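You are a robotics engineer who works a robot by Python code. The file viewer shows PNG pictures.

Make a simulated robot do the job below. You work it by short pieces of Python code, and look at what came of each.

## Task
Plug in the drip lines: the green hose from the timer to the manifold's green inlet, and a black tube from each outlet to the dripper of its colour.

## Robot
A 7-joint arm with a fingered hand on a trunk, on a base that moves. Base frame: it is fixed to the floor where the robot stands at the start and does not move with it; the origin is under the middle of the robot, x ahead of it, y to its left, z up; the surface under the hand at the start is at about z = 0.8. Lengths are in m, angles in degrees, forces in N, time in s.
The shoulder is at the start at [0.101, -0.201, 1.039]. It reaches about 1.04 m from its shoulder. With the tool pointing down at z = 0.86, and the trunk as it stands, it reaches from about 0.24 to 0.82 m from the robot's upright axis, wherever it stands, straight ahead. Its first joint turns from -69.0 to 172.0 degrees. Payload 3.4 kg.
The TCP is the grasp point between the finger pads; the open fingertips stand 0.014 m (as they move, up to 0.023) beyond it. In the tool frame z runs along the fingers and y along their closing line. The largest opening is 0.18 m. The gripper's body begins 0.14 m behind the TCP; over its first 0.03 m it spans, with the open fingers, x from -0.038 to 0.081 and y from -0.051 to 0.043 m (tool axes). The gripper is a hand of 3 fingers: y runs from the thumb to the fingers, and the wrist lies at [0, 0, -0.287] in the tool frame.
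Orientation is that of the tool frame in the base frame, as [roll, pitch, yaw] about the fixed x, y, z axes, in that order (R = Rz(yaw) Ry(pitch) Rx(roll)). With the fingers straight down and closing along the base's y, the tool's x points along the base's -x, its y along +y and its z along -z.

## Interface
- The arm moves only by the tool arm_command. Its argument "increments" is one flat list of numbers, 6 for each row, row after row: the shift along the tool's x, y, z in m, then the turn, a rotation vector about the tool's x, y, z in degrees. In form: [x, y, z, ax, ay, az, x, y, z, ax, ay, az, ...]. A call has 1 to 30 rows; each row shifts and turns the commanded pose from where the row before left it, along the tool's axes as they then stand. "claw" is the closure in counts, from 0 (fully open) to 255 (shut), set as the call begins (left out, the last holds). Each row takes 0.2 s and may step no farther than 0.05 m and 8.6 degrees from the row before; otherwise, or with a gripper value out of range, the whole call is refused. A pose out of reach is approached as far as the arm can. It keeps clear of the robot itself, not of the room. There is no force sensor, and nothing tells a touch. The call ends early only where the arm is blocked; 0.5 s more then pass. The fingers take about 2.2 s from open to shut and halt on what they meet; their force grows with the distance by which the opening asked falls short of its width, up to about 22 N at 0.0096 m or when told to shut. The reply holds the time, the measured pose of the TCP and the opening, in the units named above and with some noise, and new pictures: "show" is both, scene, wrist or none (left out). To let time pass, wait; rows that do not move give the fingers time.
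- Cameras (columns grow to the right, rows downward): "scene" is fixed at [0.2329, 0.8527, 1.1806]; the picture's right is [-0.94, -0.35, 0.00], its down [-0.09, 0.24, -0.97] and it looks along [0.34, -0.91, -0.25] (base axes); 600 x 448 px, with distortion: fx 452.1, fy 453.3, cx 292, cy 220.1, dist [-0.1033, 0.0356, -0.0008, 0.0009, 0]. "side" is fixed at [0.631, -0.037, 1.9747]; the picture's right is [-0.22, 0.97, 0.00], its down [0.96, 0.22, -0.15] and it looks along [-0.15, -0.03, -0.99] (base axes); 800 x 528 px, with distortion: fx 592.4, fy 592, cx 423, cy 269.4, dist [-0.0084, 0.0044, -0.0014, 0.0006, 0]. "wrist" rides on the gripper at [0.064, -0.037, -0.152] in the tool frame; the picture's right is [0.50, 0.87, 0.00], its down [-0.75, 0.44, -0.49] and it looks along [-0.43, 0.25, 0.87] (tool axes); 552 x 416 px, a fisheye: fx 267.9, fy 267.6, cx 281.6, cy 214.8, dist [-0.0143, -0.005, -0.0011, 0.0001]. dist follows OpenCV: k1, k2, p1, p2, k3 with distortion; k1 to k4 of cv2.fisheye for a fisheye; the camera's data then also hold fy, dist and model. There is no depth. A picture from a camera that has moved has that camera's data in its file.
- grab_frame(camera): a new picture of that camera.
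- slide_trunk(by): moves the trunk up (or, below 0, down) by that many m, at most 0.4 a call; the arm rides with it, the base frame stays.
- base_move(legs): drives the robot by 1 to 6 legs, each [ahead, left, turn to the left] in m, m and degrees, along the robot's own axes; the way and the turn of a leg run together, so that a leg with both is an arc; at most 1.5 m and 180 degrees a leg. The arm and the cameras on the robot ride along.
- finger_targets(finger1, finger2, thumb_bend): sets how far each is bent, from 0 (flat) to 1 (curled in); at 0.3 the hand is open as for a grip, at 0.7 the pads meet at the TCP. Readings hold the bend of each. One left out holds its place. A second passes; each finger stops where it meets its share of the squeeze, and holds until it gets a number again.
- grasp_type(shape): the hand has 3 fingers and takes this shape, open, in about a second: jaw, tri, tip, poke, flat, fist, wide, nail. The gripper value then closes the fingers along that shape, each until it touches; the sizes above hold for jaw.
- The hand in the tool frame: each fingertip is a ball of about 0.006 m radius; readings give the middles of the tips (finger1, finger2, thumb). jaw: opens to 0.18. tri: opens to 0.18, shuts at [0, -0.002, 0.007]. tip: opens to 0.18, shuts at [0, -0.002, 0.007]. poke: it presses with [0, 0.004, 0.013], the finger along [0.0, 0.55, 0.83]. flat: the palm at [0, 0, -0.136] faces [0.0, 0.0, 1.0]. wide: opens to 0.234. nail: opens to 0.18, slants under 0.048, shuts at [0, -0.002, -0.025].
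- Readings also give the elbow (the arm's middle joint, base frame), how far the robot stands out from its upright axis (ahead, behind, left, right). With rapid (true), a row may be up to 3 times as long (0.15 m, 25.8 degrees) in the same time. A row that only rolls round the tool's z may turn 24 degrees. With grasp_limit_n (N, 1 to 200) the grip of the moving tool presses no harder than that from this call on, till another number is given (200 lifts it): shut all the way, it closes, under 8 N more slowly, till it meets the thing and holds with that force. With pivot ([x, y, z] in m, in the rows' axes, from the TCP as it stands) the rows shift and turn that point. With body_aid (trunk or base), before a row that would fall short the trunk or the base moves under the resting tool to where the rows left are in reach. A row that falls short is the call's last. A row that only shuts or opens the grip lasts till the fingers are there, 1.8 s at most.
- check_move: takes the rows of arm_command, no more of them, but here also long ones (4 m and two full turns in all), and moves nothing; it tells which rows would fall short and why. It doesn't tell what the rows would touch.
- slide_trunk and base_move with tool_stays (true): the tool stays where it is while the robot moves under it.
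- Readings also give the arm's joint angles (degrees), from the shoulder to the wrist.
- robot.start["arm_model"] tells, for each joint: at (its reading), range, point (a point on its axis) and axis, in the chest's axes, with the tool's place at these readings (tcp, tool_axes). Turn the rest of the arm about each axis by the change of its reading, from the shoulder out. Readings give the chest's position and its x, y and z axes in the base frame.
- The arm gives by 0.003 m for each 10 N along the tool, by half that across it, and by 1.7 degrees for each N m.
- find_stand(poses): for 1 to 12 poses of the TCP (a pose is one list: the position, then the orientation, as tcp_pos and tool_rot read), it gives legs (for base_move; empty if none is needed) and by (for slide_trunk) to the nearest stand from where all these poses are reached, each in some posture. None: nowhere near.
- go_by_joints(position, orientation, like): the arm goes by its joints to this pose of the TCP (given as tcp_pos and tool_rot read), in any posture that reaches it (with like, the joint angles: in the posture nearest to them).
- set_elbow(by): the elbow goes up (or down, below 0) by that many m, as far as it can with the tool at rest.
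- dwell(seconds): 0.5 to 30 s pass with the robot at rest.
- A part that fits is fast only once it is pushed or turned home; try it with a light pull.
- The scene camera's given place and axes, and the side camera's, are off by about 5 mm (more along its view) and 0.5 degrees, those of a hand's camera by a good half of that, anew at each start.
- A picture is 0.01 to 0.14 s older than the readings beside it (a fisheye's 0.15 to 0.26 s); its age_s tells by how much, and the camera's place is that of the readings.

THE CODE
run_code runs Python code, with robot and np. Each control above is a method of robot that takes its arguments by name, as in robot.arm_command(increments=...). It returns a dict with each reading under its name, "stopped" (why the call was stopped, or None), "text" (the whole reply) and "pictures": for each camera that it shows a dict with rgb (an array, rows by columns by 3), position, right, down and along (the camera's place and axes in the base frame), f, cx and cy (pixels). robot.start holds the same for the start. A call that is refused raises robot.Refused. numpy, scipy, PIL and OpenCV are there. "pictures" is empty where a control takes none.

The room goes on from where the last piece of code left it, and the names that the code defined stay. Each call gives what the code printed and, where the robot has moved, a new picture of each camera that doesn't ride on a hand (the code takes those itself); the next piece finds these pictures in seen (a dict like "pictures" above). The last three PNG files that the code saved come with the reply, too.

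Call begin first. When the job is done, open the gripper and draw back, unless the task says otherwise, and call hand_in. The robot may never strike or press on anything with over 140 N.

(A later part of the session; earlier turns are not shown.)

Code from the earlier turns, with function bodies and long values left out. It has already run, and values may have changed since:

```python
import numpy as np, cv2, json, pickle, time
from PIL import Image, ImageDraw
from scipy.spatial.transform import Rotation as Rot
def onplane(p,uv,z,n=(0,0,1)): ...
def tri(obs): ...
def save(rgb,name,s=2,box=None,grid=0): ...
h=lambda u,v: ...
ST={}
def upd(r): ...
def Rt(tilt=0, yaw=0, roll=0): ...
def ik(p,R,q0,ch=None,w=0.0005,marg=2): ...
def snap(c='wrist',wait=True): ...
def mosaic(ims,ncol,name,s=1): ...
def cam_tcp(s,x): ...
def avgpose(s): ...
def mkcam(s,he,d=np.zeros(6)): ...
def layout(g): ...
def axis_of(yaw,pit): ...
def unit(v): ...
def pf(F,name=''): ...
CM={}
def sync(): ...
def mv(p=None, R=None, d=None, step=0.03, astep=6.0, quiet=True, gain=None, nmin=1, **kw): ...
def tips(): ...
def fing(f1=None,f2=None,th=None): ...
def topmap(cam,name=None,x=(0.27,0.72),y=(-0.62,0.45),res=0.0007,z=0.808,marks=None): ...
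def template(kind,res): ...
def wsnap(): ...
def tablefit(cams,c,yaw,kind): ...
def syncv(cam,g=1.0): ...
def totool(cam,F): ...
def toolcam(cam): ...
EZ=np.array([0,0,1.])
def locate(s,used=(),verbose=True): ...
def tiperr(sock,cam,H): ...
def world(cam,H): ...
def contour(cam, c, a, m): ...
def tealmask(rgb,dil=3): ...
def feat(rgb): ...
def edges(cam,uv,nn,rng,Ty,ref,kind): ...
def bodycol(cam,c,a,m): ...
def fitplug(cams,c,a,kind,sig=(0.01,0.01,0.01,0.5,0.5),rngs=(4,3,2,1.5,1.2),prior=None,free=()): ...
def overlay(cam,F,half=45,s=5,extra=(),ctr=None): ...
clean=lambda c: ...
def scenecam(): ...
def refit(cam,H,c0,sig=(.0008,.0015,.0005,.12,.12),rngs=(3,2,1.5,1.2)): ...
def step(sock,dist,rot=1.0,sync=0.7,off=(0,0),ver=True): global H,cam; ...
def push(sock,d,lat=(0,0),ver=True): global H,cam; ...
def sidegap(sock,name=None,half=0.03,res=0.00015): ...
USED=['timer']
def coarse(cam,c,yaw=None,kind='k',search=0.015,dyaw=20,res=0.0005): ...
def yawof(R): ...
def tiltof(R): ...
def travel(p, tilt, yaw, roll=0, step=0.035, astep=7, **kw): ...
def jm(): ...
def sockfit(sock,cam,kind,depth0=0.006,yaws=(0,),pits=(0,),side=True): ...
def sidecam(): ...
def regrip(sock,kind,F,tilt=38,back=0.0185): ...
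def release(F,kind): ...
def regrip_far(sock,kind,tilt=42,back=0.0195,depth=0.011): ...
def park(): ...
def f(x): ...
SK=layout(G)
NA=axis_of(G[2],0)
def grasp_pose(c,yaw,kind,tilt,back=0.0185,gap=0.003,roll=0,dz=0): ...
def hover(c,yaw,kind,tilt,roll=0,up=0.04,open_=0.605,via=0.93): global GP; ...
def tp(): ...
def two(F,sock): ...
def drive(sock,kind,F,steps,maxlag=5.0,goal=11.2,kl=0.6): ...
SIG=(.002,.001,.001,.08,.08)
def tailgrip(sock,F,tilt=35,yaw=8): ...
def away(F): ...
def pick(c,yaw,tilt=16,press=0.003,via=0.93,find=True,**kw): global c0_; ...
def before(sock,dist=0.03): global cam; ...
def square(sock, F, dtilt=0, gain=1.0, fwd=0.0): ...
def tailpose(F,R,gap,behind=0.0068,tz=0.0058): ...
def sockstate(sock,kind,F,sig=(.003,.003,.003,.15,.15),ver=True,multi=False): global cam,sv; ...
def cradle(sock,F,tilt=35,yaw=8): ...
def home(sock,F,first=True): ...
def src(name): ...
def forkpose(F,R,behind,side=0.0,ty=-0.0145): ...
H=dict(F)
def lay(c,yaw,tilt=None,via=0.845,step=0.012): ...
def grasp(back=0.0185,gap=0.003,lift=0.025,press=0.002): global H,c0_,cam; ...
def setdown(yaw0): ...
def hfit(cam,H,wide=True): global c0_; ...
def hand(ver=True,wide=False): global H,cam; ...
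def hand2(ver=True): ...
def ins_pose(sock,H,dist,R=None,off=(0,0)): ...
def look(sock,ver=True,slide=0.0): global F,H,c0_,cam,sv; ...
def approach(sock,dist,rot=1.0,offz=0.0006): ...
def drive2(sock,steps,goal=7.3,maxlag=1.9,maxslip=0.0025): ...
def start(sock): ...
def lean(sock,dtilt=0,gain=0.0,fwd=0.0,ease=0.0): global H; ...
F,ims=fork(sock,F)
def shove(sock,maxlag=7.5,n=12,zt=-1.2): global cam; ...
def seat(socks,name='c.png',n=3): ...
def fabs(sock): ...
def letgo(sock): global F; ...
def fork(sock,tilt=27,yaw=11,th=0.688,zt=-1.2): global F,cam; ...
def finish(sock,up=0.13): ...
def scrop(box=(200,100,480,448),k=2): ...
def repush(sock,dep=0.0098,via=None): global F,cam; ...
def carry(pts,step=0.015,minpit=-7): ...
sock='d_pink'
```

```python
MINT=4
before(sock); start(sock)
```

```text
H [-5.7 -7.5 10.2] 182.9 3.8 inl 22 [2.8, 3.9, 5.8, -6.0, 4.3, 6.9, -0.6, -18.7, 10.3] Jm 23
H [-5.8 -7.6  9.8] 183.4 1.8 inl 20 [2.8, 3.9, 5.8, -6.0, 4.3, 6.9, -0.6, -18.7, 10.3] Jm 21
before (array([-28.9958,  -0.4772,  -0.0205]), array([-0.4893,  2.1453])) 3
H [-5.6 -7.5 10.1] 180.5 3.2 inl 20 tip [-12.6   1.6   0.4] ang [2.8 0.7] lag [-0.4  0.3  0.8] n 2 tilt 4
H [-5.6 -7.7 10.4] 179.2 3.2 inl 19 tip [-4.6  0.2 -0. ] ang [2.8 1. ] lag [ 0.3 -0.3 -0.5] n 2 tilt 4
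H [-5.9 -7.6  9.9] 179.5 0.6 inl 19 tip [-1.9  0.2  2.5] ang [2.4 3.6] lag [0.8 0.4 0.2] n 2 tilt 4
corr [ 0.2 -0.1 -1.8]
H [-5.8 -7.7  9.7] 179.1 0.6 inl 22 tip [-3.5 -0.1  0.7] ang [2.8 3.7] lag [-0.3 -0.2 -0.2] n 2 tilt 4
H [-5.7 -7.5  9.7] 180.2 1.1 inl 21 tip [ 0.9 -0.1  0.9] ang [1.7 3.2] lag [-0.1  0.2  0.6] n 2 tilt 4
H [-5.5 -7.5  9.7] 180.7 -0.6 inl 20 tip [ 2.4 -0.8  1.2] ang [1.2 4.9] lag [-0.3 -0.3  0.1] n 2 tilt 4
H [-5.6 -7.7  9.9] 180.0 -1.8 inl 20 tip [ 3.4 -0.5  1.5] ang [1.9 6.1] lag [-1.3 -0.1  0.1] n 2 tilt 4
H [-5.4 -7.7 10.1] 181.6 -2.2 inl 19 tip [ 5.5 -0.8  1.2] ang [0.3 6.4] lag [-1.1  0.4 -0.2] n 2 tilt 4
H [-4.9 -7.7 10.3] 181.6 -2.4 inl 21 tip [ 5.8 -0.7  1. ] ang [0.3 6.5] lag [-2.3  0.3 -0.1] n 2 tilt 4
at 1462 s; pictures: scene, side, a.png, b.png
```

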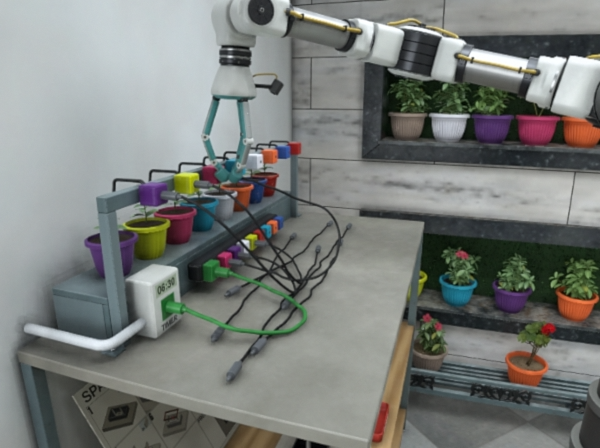

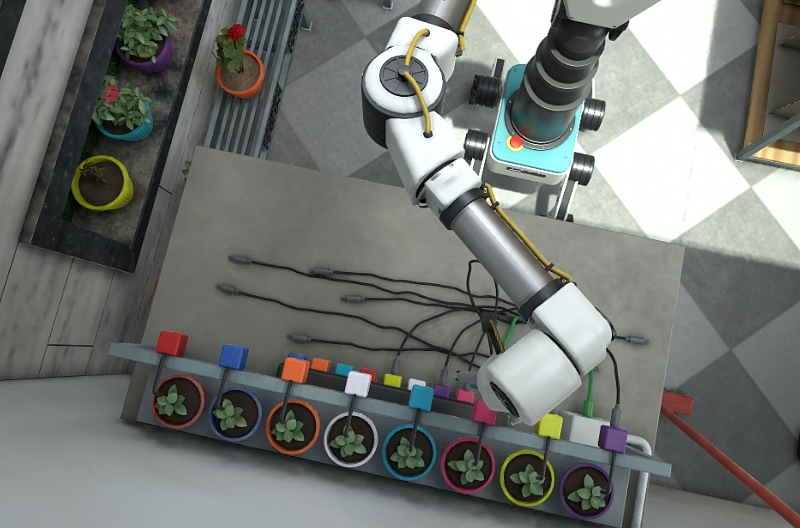

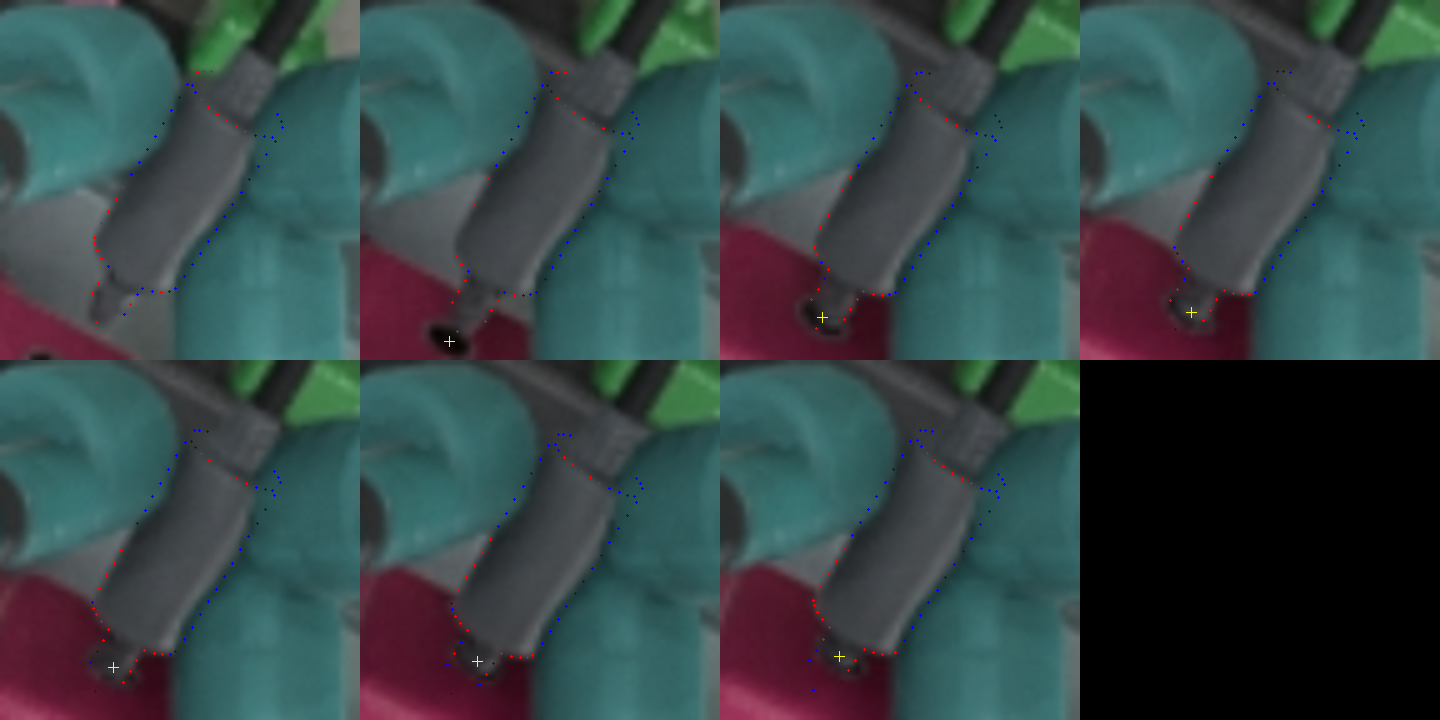

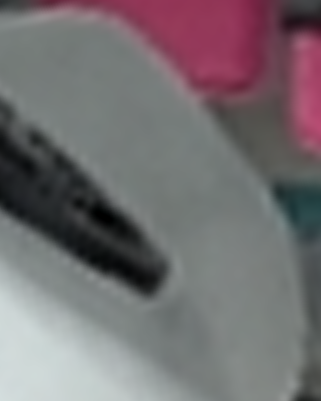

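```python
mv(d=EZ*0.0022,step=0.001,gain=0); ims=[look(sock)]
ims+=drive2(sock,[0.0012,0.0012],maxlag=2.8,goal=7.0,maxslip=0.002); mosaic(ims,3,'a.png',1.2); print(tp())
```

```text
H [-5.  -7.6 10.3] 182.7 0.2 inl 15 tip [ 6.5 -1.   1.3] ang [-0.9  3.8] lag [-1.7  0.5 -0.8] n 2 tilt 4
H [-4.1 -7.6 10.3] 181.3 2.9 inl 16 tip [ 6.1 -0.3  0.5] ang [0.6 1.1] lag [-2.4  0.4 -0.1] n 2 tilt 4
H [-3.9 -7.7 10.3] 181.2 2.5 inl 17 tip [ 6.5 -0.6  0.4] ang [0.7 1.5] lag [-3.1 -0.1 -0.3] n 2 tilt 4
[4.1, 2.3, 6.2, -6.4, 3.5, 6.7, -0.6, -18.7, 10.3]
at 1466 s; pictures: scene, side, a.png
```

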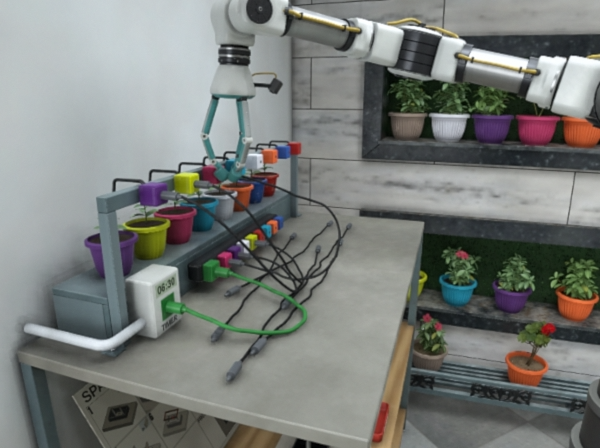

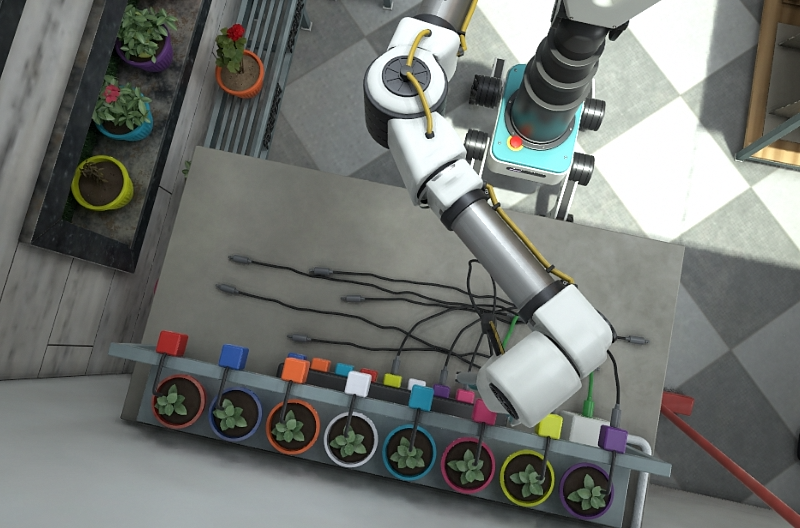

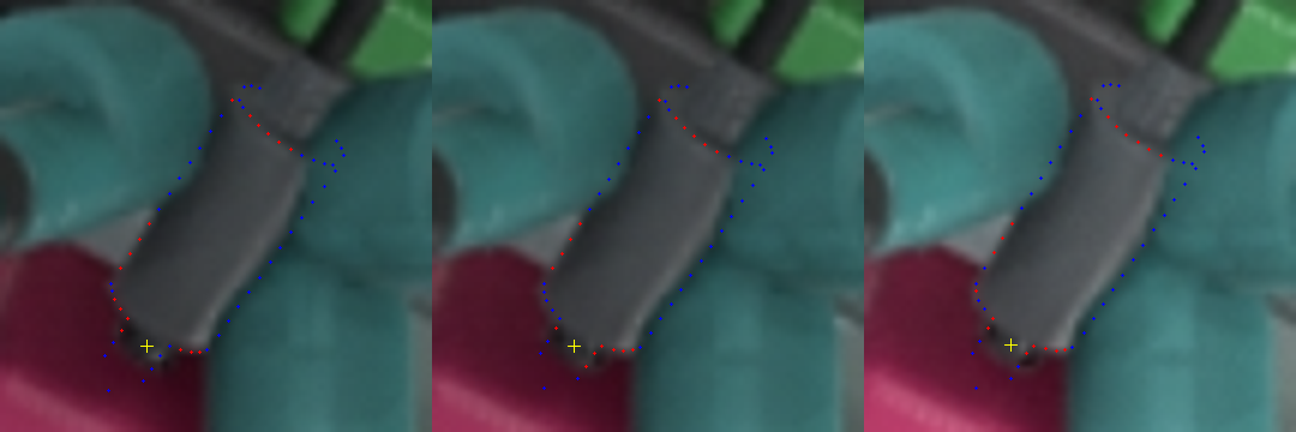

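```python
i0=letgo(sock); ims=fork(sock); mosaic([i0]+ims,2,'a.png')
```

```text
tip [ 6.9 -0.2  1.4] ang [2.3 4.3] inl 21 lag [-0.4  0.1  0. ] n 2 fing [[-9, 13, 5], [1, 13, 4], [-4, -17, 3]]
tip [7.  0.6 1. ] ang [2.7 4.2] inl 34 lag [-1.   0.  -0.1] n 3 fing [[-40, 17, -5], [-24, 13, 1], [-22, -17, -1]]
fork middle [-42.2   0.4  -1.9] half 6.8 lag [0.1 0.2 0.1]
fork middle [-41.7   0.9  -1.4] half 6.2 lag [-0.3  0.3  0.2]
at 1483 s; pictures: scene, side, a.png
```

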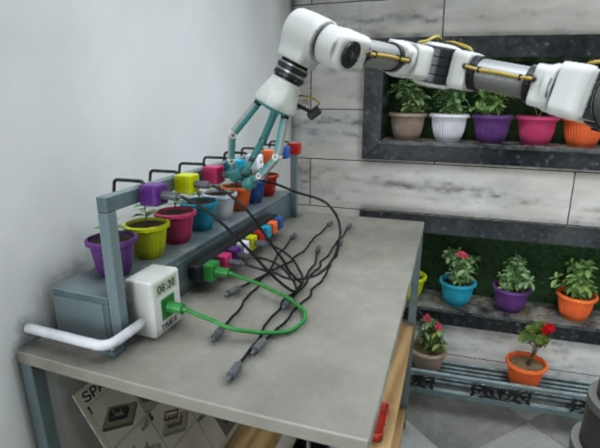

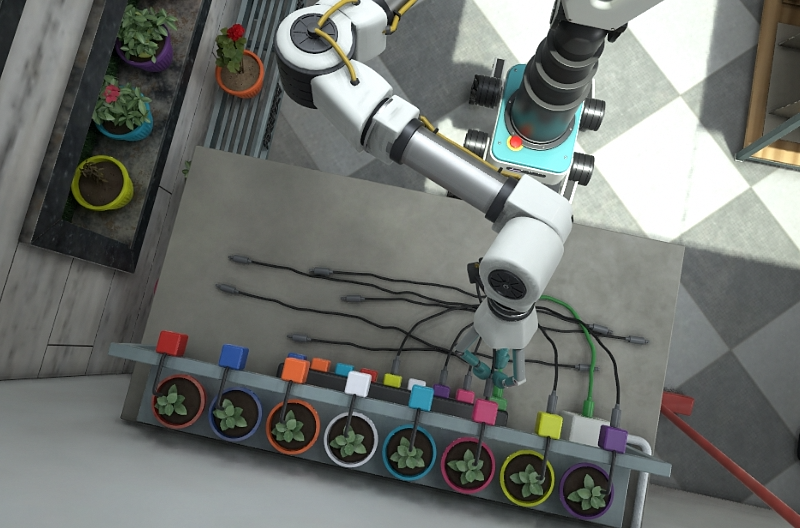

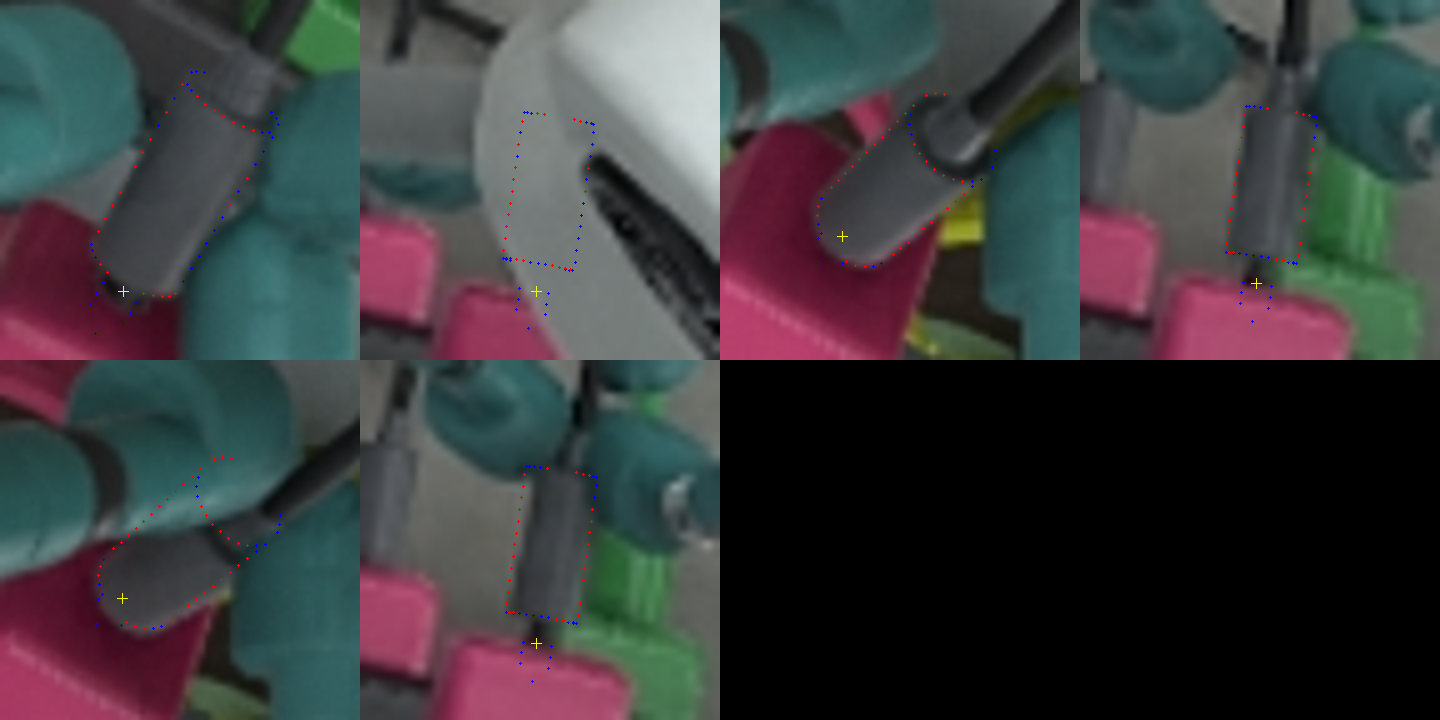

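```python
shove(sock,n=14)
```

```text
fork [-41.3   0.   -1.4] half 6.2 front -41.0 thumb -41.5 lag [-0.9  0.1  0. ] n 4
fork [-40.   -0.5  -1.2] half 6.8 front -39.5 thumb -40.5 lag [-1.4 -0.1 -0.3] n 3
fork [-37.3  -1.3  -2.8] half 6.7 front -38.4 thumb -36.1 lag [-1.6  1.4 -0.8] n 3
fork [-38.   -0.6  -2. ] half 6.5 front -39.0 thumb -37.0 lag [-2.8  1.1 -1.1] n 3
fork [-36.7  -0.7  -1.8] half 7.4 front -37.5 thumb -35.8 lag [-4.5  1.2 -0.9] n 3
fork [-35.    0.3  -1.9] half 7.6 front -36.6 thumb -33.4 lag [-3.6  1.2 -0.9] n 2
fork [-34.    0.7  -2.3] half 7.1 front -35.9 thumb -32.0 lag [-4.2  1.  -1.3] n 2
fork [-33.9   0.5  -1.6] half 7.4 front -36.6 thumb -31.2 lag [-5.3  0.8 -1.4] n 2
fork [-20.1  -0.1  -2. ] half 10.2 front -19.6 thumb -20.5 lag [ 1.9 -1.2 -1.4] n 2
click?
at 1502 s; pictures: scene, side, b.png, a.png
```

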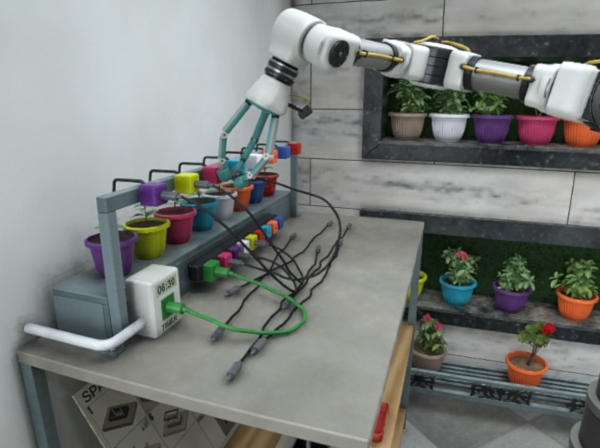

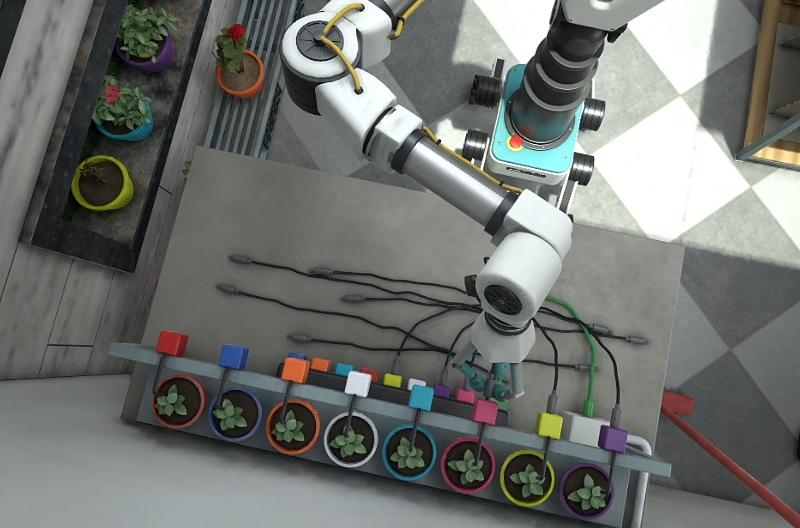

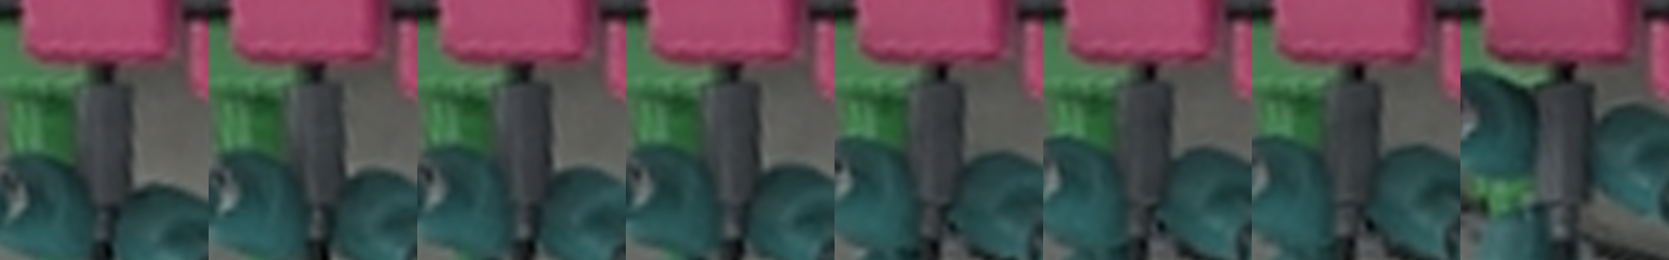

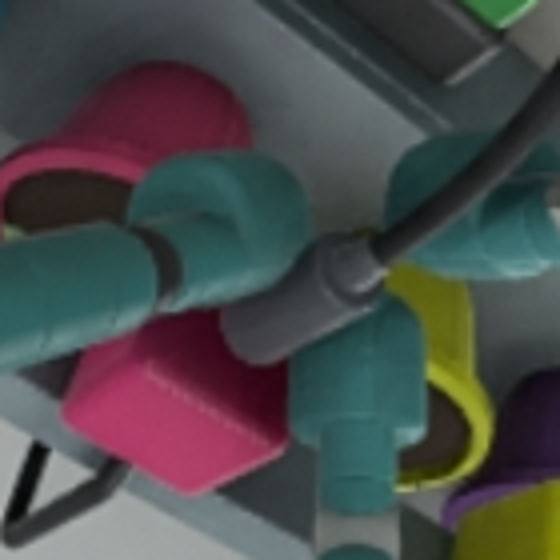

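```python
def refork(sock,dep=0.008,**kw):
    global F
    lag=(locate(snap(),USED+[sock],verbose=False)['tp2']-CM['p'])
    mv(d=lag*0.8,nmin=3,gain=0); fing(th=0.615); mv(d=CM['R']@[0,0.003,0]-NA*0.004,nmin=3,gain=0)
    F=dict(kind='k',c=SK[sock]+NA*(dep-0.0257),a=NA.copy()); F=sockstate(sock,'k',F,sig=SIG,multi=True)
    ims=fork(sock,**kw); mosaic(ims,2,'c.png')
refork(sock,th=0.705,yaw=9,zt=-0.8); shove(sock,n=14,zt=-0.8)
```

```text
tip [7.2 0.4 1.1] ang [2.4 4.2] inl 32 lag [0.7 0.  0.6] n 2 fing [[-24, 11, -6], [-6, 15, 1], [-6, -22, -1]]
tip [7.2 0.7 0.3] ang [2.5 2.9] inl 31 lag [0.9 0.1 0.4] n 3 fing [[-38, 17, -7], [-21, 12, 2], [-22, -17, -2]]
fork middle [-42.1   1.7  -3.2] half 6.2 lag [-0.1 -0.5 -0.3]
fork middle [-42.5   1.3  -0.9] half 6.3 lag [-0.5 -0.4 -0.3]
fork [-40.6  -1.9  -1.5] half 6.5 front -40.6 thumb -40.6 lag [-1.5 -0.1 -0.3] n 4
fork [-40.6   0.4  -0. ] half 6.3 front -40.3 thumb -40.9 lag [-2.  -0.5 -0.2] n 4
fork [-39.9   0.6  -0.4] half 6.3 front -39.7 thumb -40.2 lag [-3.4 -0.2 -0.4] n 4
fork [-39.1   0.6   0. ] half 5.6 front -39.6 thumb -38.6 lag [-4.5  0.4 -0.1] n 4
fork [-38.4   1.1  -1.4] half 5.3 front -39.5 thumb -37.3 lag [-4.4  0.6 -0.6] n 4
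fork [-37.6   1.6  -1.1] half 5.3 front -38.7 thumb -36.5 lag [-5.6  1.5 -0.5] n 4
fork [-36.2  -0.6  -2. ] half 5.2 front -38.0 thumb -34.3 lag [-5.7  1.9 -0.9] n 4
fork [-35.8  -0.7  -1.7] half 5.2 front -37.7 thumb -34.0 lag [-7.3  1.5 -1.1] n 4
fork [-33.7  -0.3  -1.7] half 5.2 front -35.5 thumb -31.8 lag [-7.1  1.6 -1.5] n 4
fork [-33.3  -0.4  -1.7] half 5.2 front -35.1 thumb -31.4 lag [-8.7  1.4 -1.8] n 4
at 1532 s; pictures: scene, side, c.png, b.png, a.png
```

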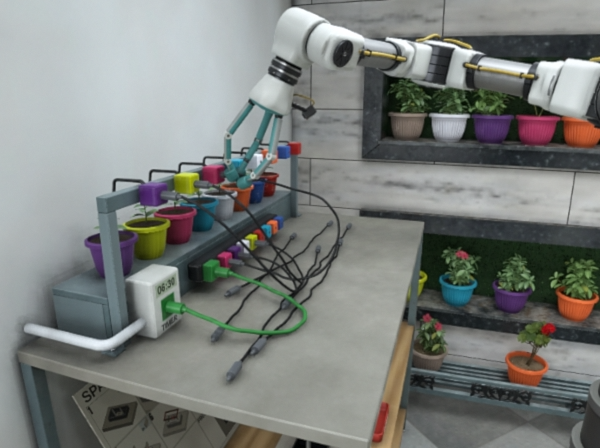

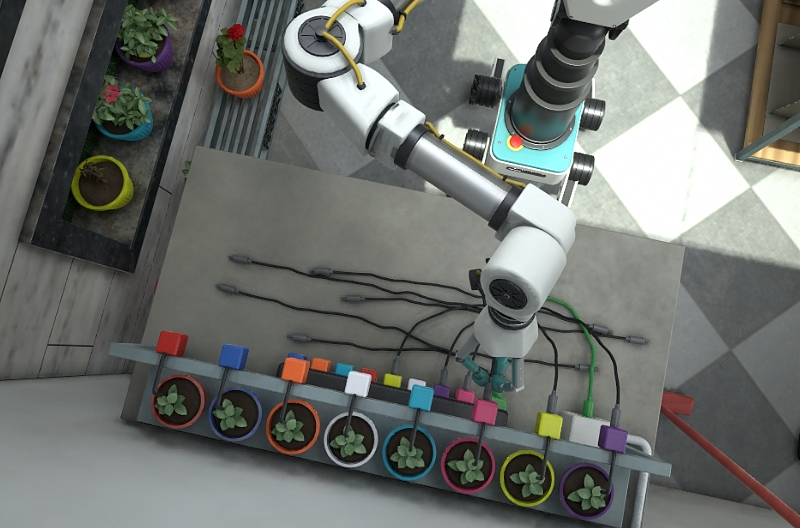

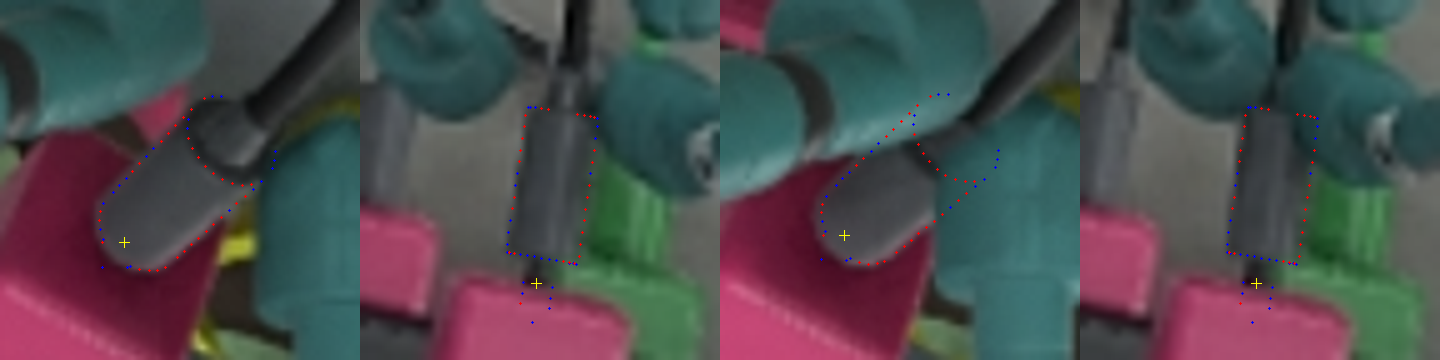

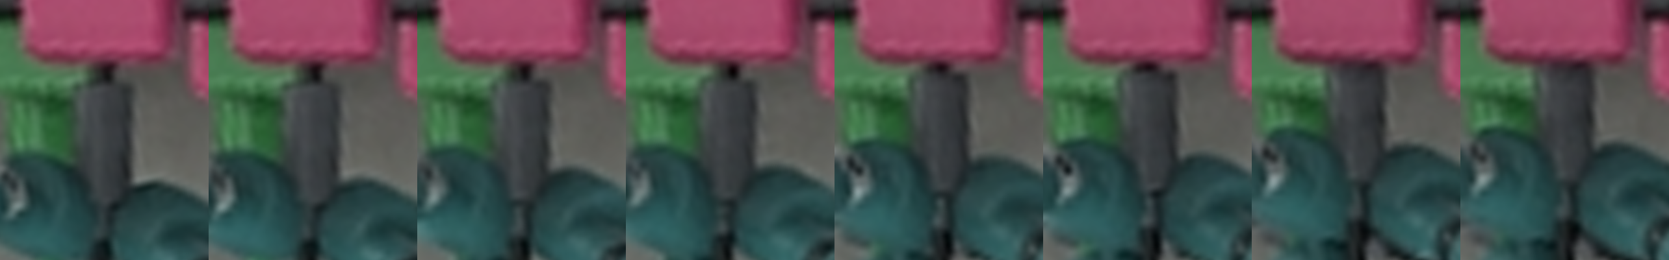

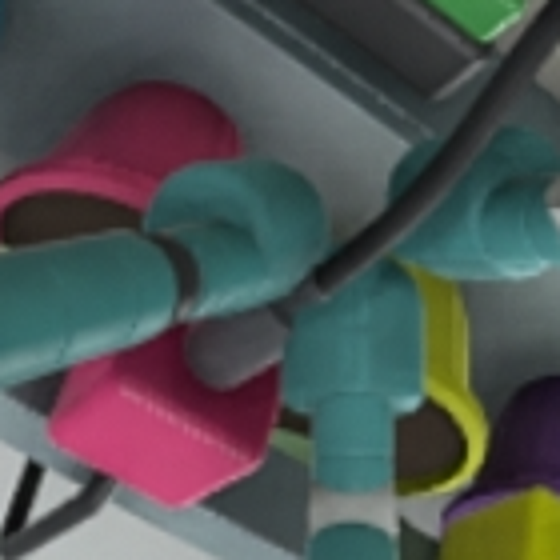

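```python
finish(sock); travel([0.52,0.10,1.13],10,0); travel([0.36,0.30,1.08],5,0)
seat(USED[2:]); topmap(sidecam(),'b.png'); save(scrop((130,130,470,448),3),'a.png',1)
```

```text
d_pink tail end 35.4 (contrast 39)
d_purple tail end 35.4 (contrast 74)
m_purple tail end 35.7 (contrast 43)
d_yellow tail end 35.7 (contrast 64)
m_yellow tail end 35.5 (contrast 60)
m_pink tail end 36.0 (contrast 44)
d_pink tail end 35.2 (contrast 56)
at 1544 s; pictures: scene, side, c.png, b.png, a.png
```

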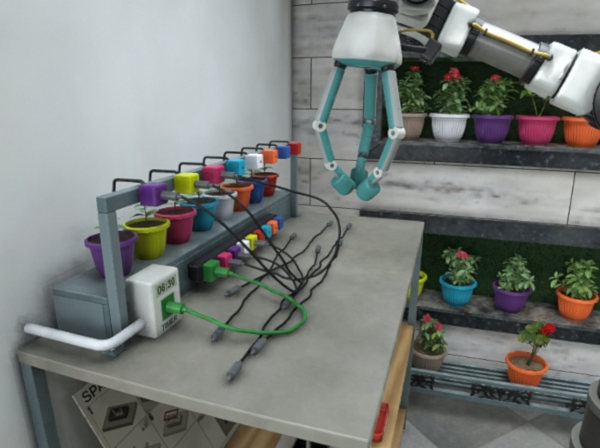

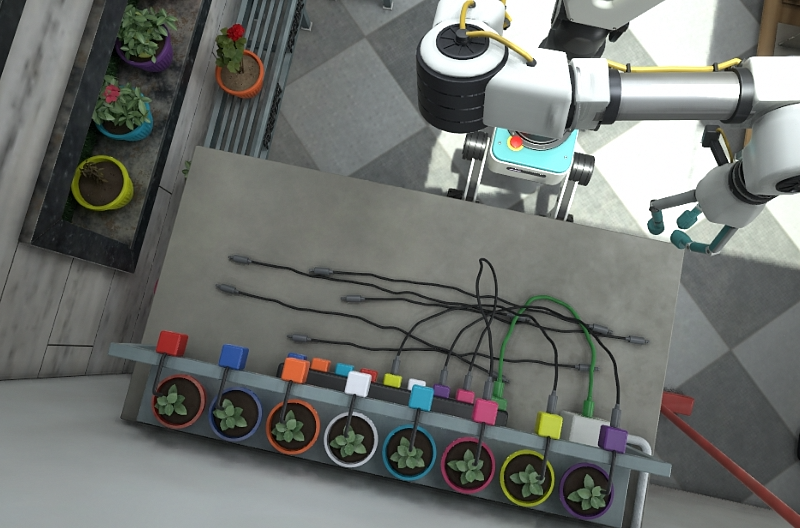

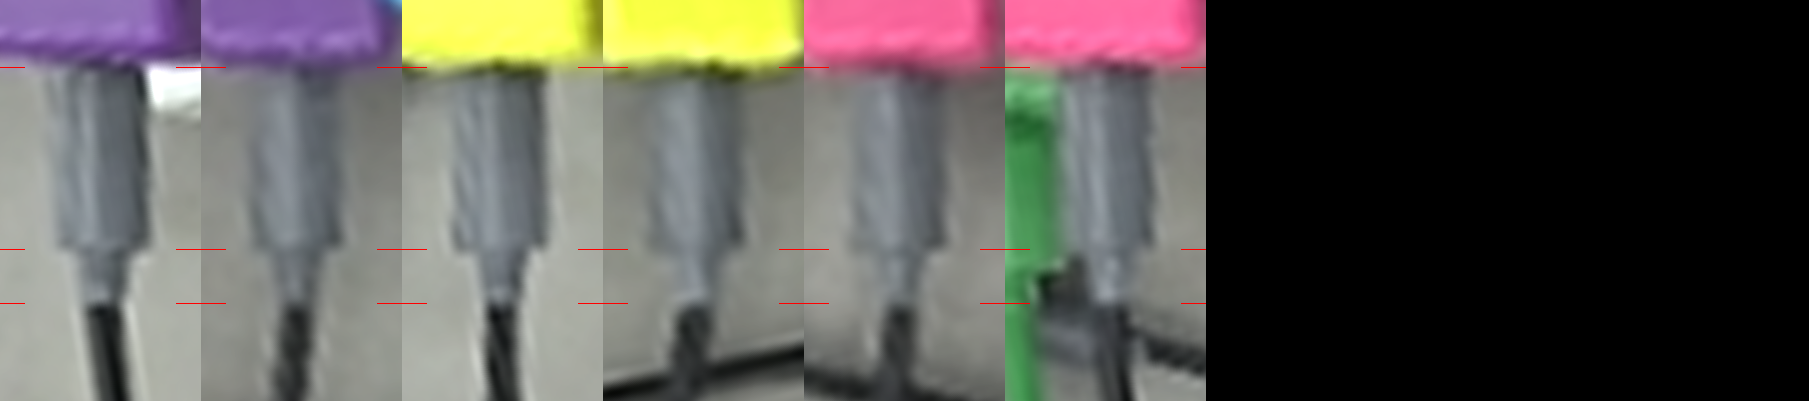

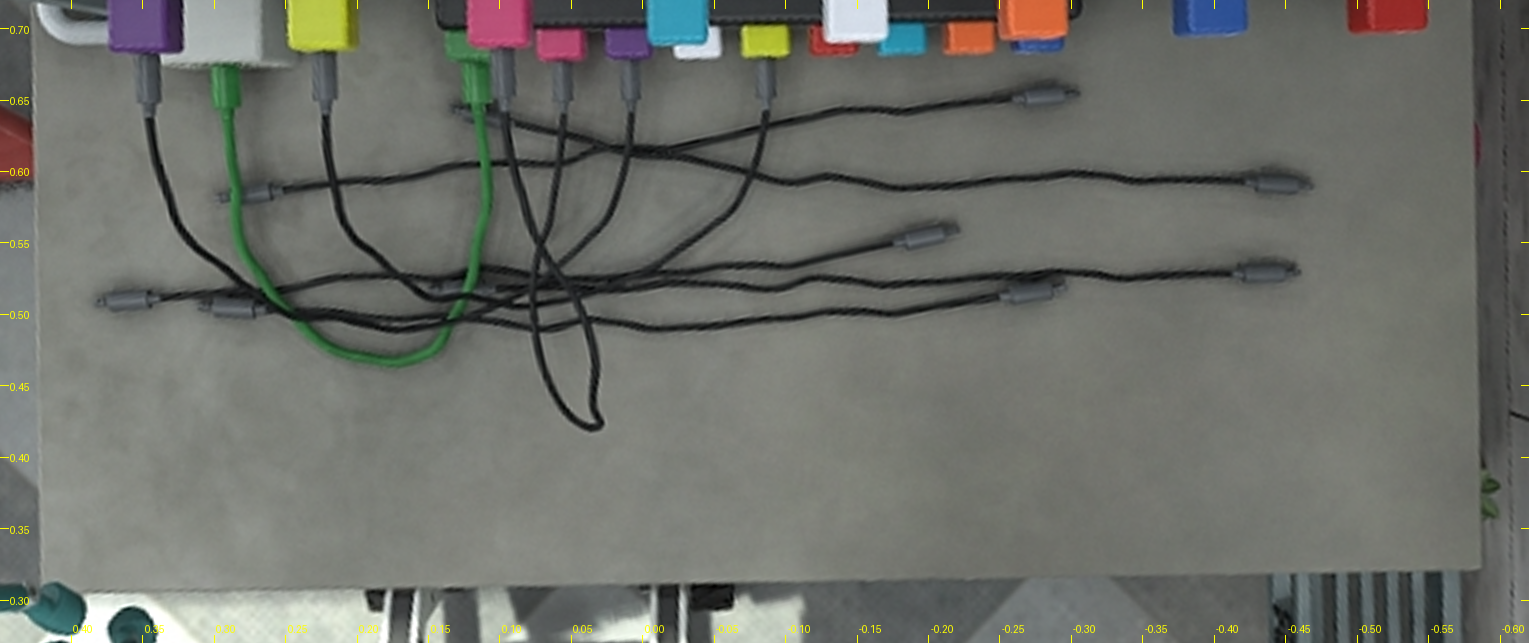

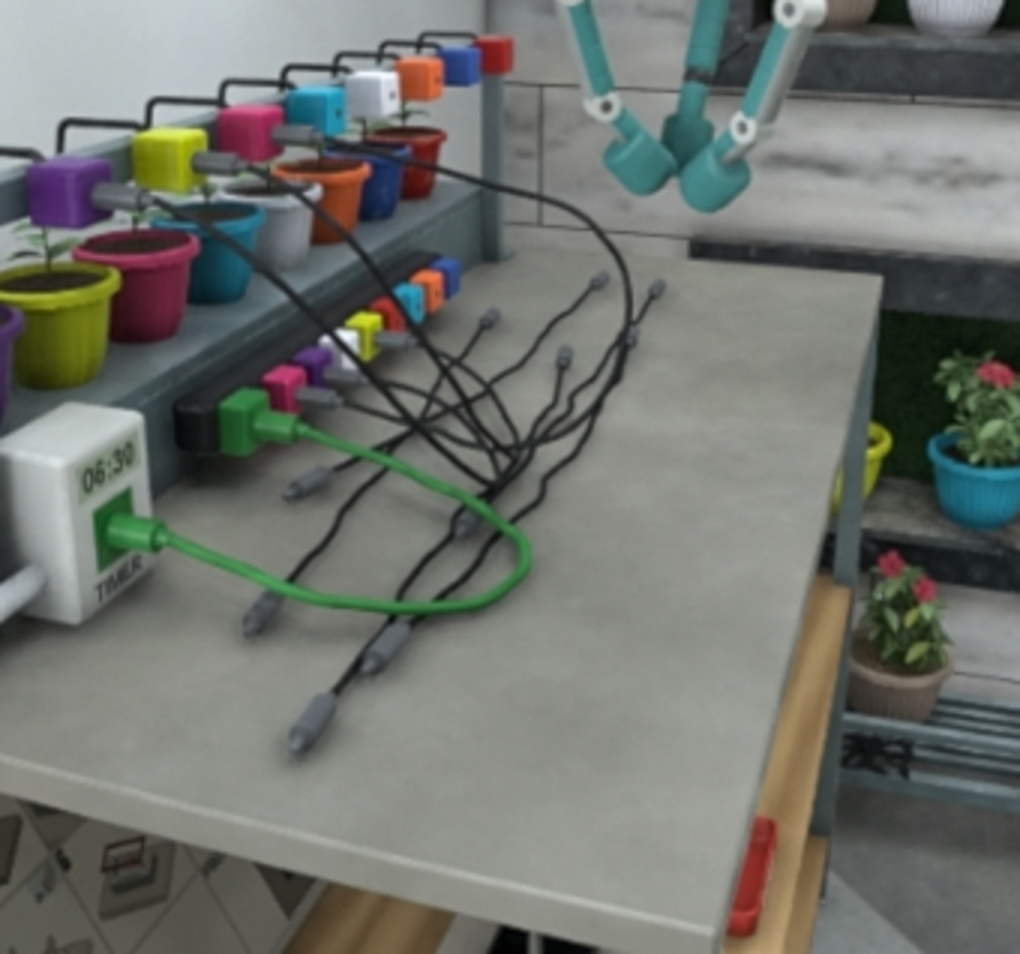

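```python
q=np.array([112.,70,-115,112,85,-90,45])
for name,path in dict(a=[([0.528,-0.437,0.83],9,-88),([0.50,-0.56,0.87],9,-90),([0.47,-0.70,0.92],9,-90),([0.46,-0.68,1.05],20,-90),([0.45,-0.58,1.2],35,-90),([0.43,-0.48,1.32],45,-90),([0.42,-0.42,1.38],50,-90),([0.42,-0.30,1.28],45,-60),([0.44,-0.15,1.12],30,-30),([0.5,-0.08,0.95],15,0)],
  b=[([0.47,-0.70,0.92],9,-90),([0.45,-0.58,1.2],30,-60),([0.42,-0.42,1.38],45,-45),([0.42,-0.30,1.28],40,-20),([0.44,-0.15,1.12],25,0)]).items():
    q=np.array([112.,70,-115,112,85,-90,45]); print(name)
    for p,t,y in path:
        q,e=ik(np.array(p),Rt(t,y),q); print(p,t,y,q.round(0),'%.4f'%e)
```

```text
a
[0.528, -0.437, 0.83] 9 -88 [ 85.  62. -89.  79.  78. -84.  15.] 0.0000
[0.5, -0.56, 0.87] 9 -90 [ 88.  65. -86.  63.  80. -86.  -1.] 0.0000
[0.47, -0.7, 0.92] 9 -90 [ 97.  54. -98.  21.  88. -82. -33.] 0.0168
[0.46, -0.68, 1.05] 20 -90 [101.  30.  67.  21. -86. -87. -52.] 0.0002
[0.45, -0.58, 1.2] 35 -90 [104.   4.  63.  57. -99. -85. -65.] 0.0000
[0.43, -0.48, 1.32] 45 -90 [102.  -5.  44.  67. -98. -95. -69.] 0.0000
[0.42, -0.42, 1.38] 50 -90 [ 102.   -8.   34.   69.  -98. -100.  -70.] 0.0001
[0.42, -0.3, 1.28] 45 -60 [  86.  -18.   22.  101.  -80. -112.  -99.] 0.0001
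[0.44, -0.15, 1.12] 30 -30 [  50.  -21.    4.  120.  -52. -113.  -97.] 0.1121
[0.5, -0.08, 0.95] 15 0 [  39.  -21.    5.  109.  -30. -113. -106.] 0.0905
b
[0.47, -0.7, 0.92] 9 -90 [ 97.  54. -98.  21.  88. -82. -33.] 0.0168
[0.45, -0.58, 1.2] 30 -60 [ 123.   75.  -90.   87.   66. -106.  -29.] 0.0001
[0.42, -0.42, 1.38] 45 -45 [ 156.   68. -105.  107.   76. -113.  -24.] 0.0002
[0.42, -0.3, 1.28] 40 -20 [ 131.   77.  -79.  126.   87. -107.  -27.] 0.0001
[0.44, -0.15, 1.12] 25 0 [120.  70. -86. 133.  93. -93. -27.] 0.0001
at 1544 s; pictures: none, as the robot has not moved
```

```python
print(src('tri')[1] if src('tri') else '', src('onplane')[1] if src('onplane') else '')
park(); sv=sidecam(); sc_=scenecam()
Image.fromarray(sv['rgb']).crop((0,0,400,400)).resize((1000,1000),Image.BICUBIC).save('a.png')
Image.fromarray(sc_['rgb']).crop((300,0,600,448)).resize((750,1120),Image.BICUBIC).save('b.png')
```

```text
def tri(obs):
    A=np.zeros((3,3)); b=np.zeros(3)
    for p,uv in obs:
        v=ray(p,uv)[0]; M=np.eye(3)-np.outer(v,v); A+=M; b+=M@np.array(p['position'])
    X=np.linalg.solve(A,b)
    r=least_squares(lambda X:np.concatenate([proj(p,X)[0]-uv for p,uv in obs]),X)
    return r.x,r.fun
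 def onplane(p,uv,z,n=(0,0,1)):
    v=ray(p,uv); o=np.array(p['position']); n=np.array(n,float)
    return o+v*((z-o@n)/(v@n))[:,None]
at 1546 s; pictures: scene, side, a.png, b.png
```

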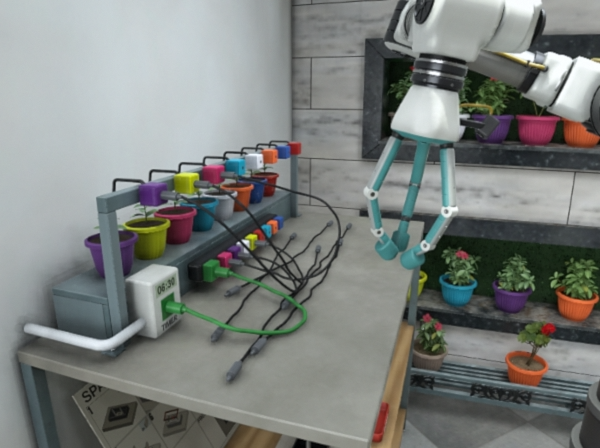

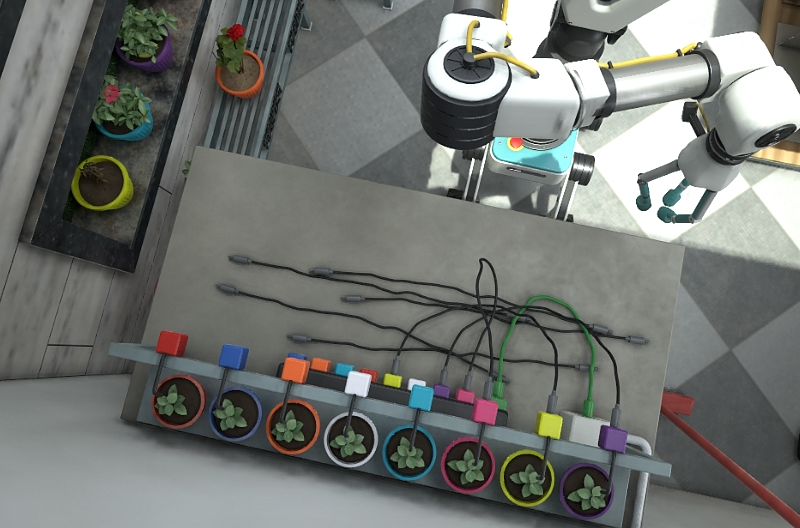

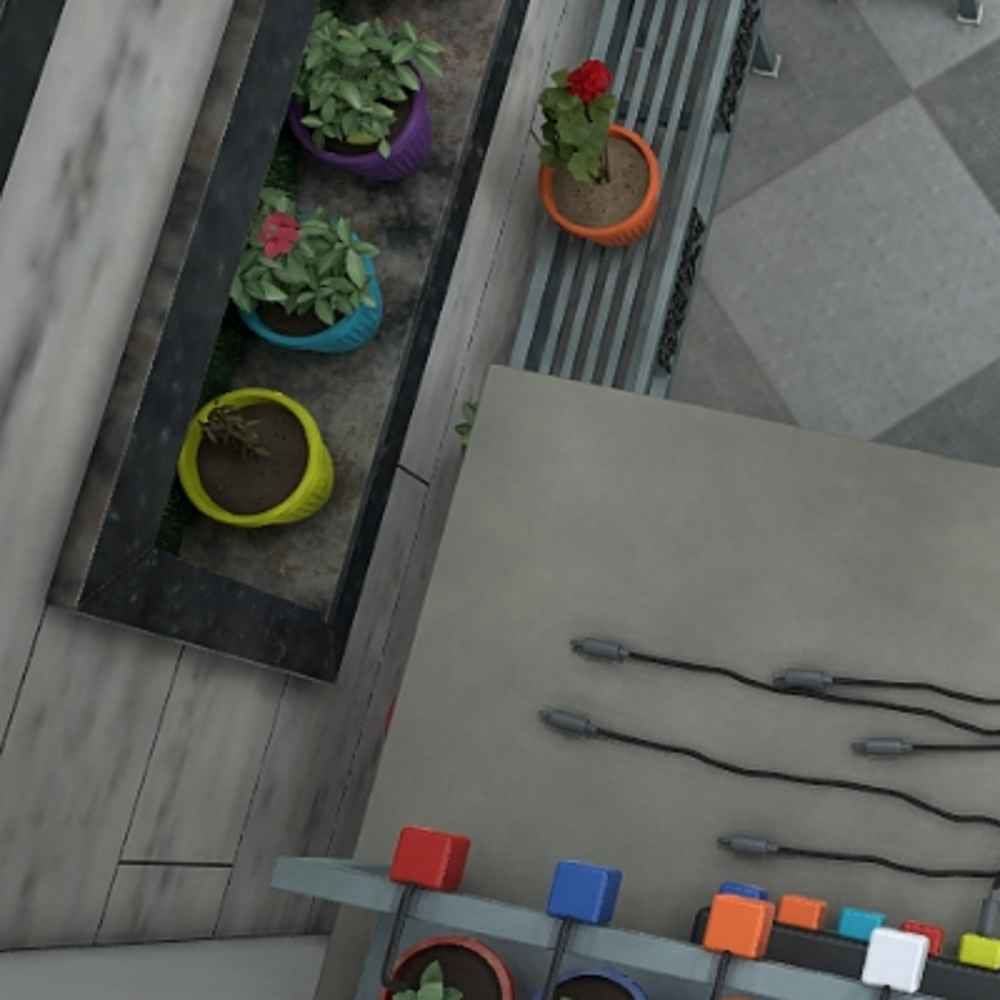

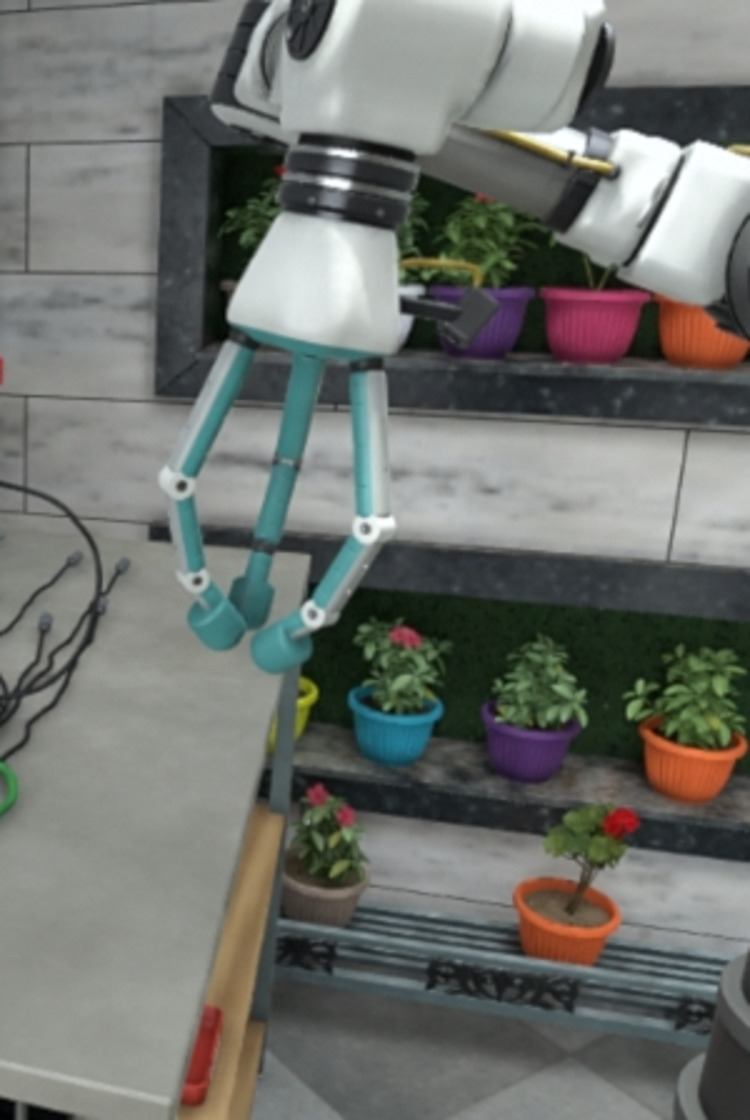

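```python
for nm,a,b in [('frame corner',(78/2.5,610/2.5),(300+150/2.5,527/2.5)),('red flower',(590/2.5,80/2.5),(300+622/2.5,823/2.5)),('pink flower',(280/2.5,233/2.5),(300+404/2.5,636/2.5)),('orange pot',(600/2.5,182/2.5),(300+568/2.5,903/2.5))]:
    print(nm,tri([(sv,np.array(a)),(sc_,np.array(b))]))
print(onplane(sv,np.array([[765/2.5,70/2.5]]),0), ST['r']['elbow'])
```

```text
frame corner (array([ 0.5911, -0.9012,  0.7369]), array([-0.0078, -0.3464, -0.6487,  0.1126]))
red flower (array([-0.1386, -0.7619,  0.4003]), array([ 0.1239, -0.5993, -0.7088,  0.267 ]))
pink flower (array([ 0.1806, -0.9295,  0.5895]), array([ 0.0144, -0.1179, -0.1802,  0.0554]))
orange pot (array([-0.0891, -0.7851,  0.2454]), array([ 0.2105, -1.2922, -1.4836,  0.4915]))
[[-0.4042 -0.7065  0.    ]] [0.3217, -0.0598, 1.3121]
at 1546 s; pictures: none, as the robot has not moved
```

```python
r=robot.base_move(legs=[[0,-0.2,0]]); upd(r); upd(robot.dwell(seconds=1.5)); print(ST['r']['text'])
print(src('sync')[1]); sync(); print(CM)
travel([0.40,-0.15,1.05],10,0); travel([0.56,-0.17,0.92],15,0)
cam=locate(snap(),USED,verbose=False); print('vision - reading',((cam['tp2']-ST['p'])*1000).round(1),cam['n'],np.degrees(Rot.from_matrix(cam['tR2']@ST['R'].T).as_rotvec()).round(2)); syncv(cam)
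```

```text
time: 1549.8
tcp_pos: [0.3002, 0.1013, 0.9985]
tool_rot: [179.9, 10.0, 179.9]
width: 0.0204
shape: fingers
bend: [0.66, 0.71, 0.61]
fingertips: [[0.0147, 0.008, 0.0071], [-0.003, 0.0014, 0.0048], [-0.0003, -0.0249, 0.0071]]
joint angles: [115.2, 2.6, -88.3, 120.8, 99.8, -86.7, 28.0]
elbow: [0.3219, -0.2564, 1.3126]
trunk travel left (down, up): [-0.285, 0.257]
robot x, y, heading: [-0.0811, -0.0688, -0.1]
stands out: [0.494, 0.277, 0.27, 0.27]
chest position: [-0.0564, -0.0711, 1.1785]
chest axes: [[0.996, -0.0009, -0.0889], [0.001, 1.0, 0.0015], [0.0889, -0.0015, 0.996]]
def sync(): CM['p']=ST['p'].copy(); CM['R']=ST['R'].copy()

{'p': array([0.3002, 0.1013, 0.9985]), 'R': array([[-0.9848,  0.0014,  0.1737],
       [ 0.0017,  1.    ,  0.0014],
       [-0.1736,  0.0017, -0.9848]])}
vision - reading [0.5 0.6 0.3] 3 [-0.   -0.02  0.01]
at 1556 s; pictures: scene, side
```

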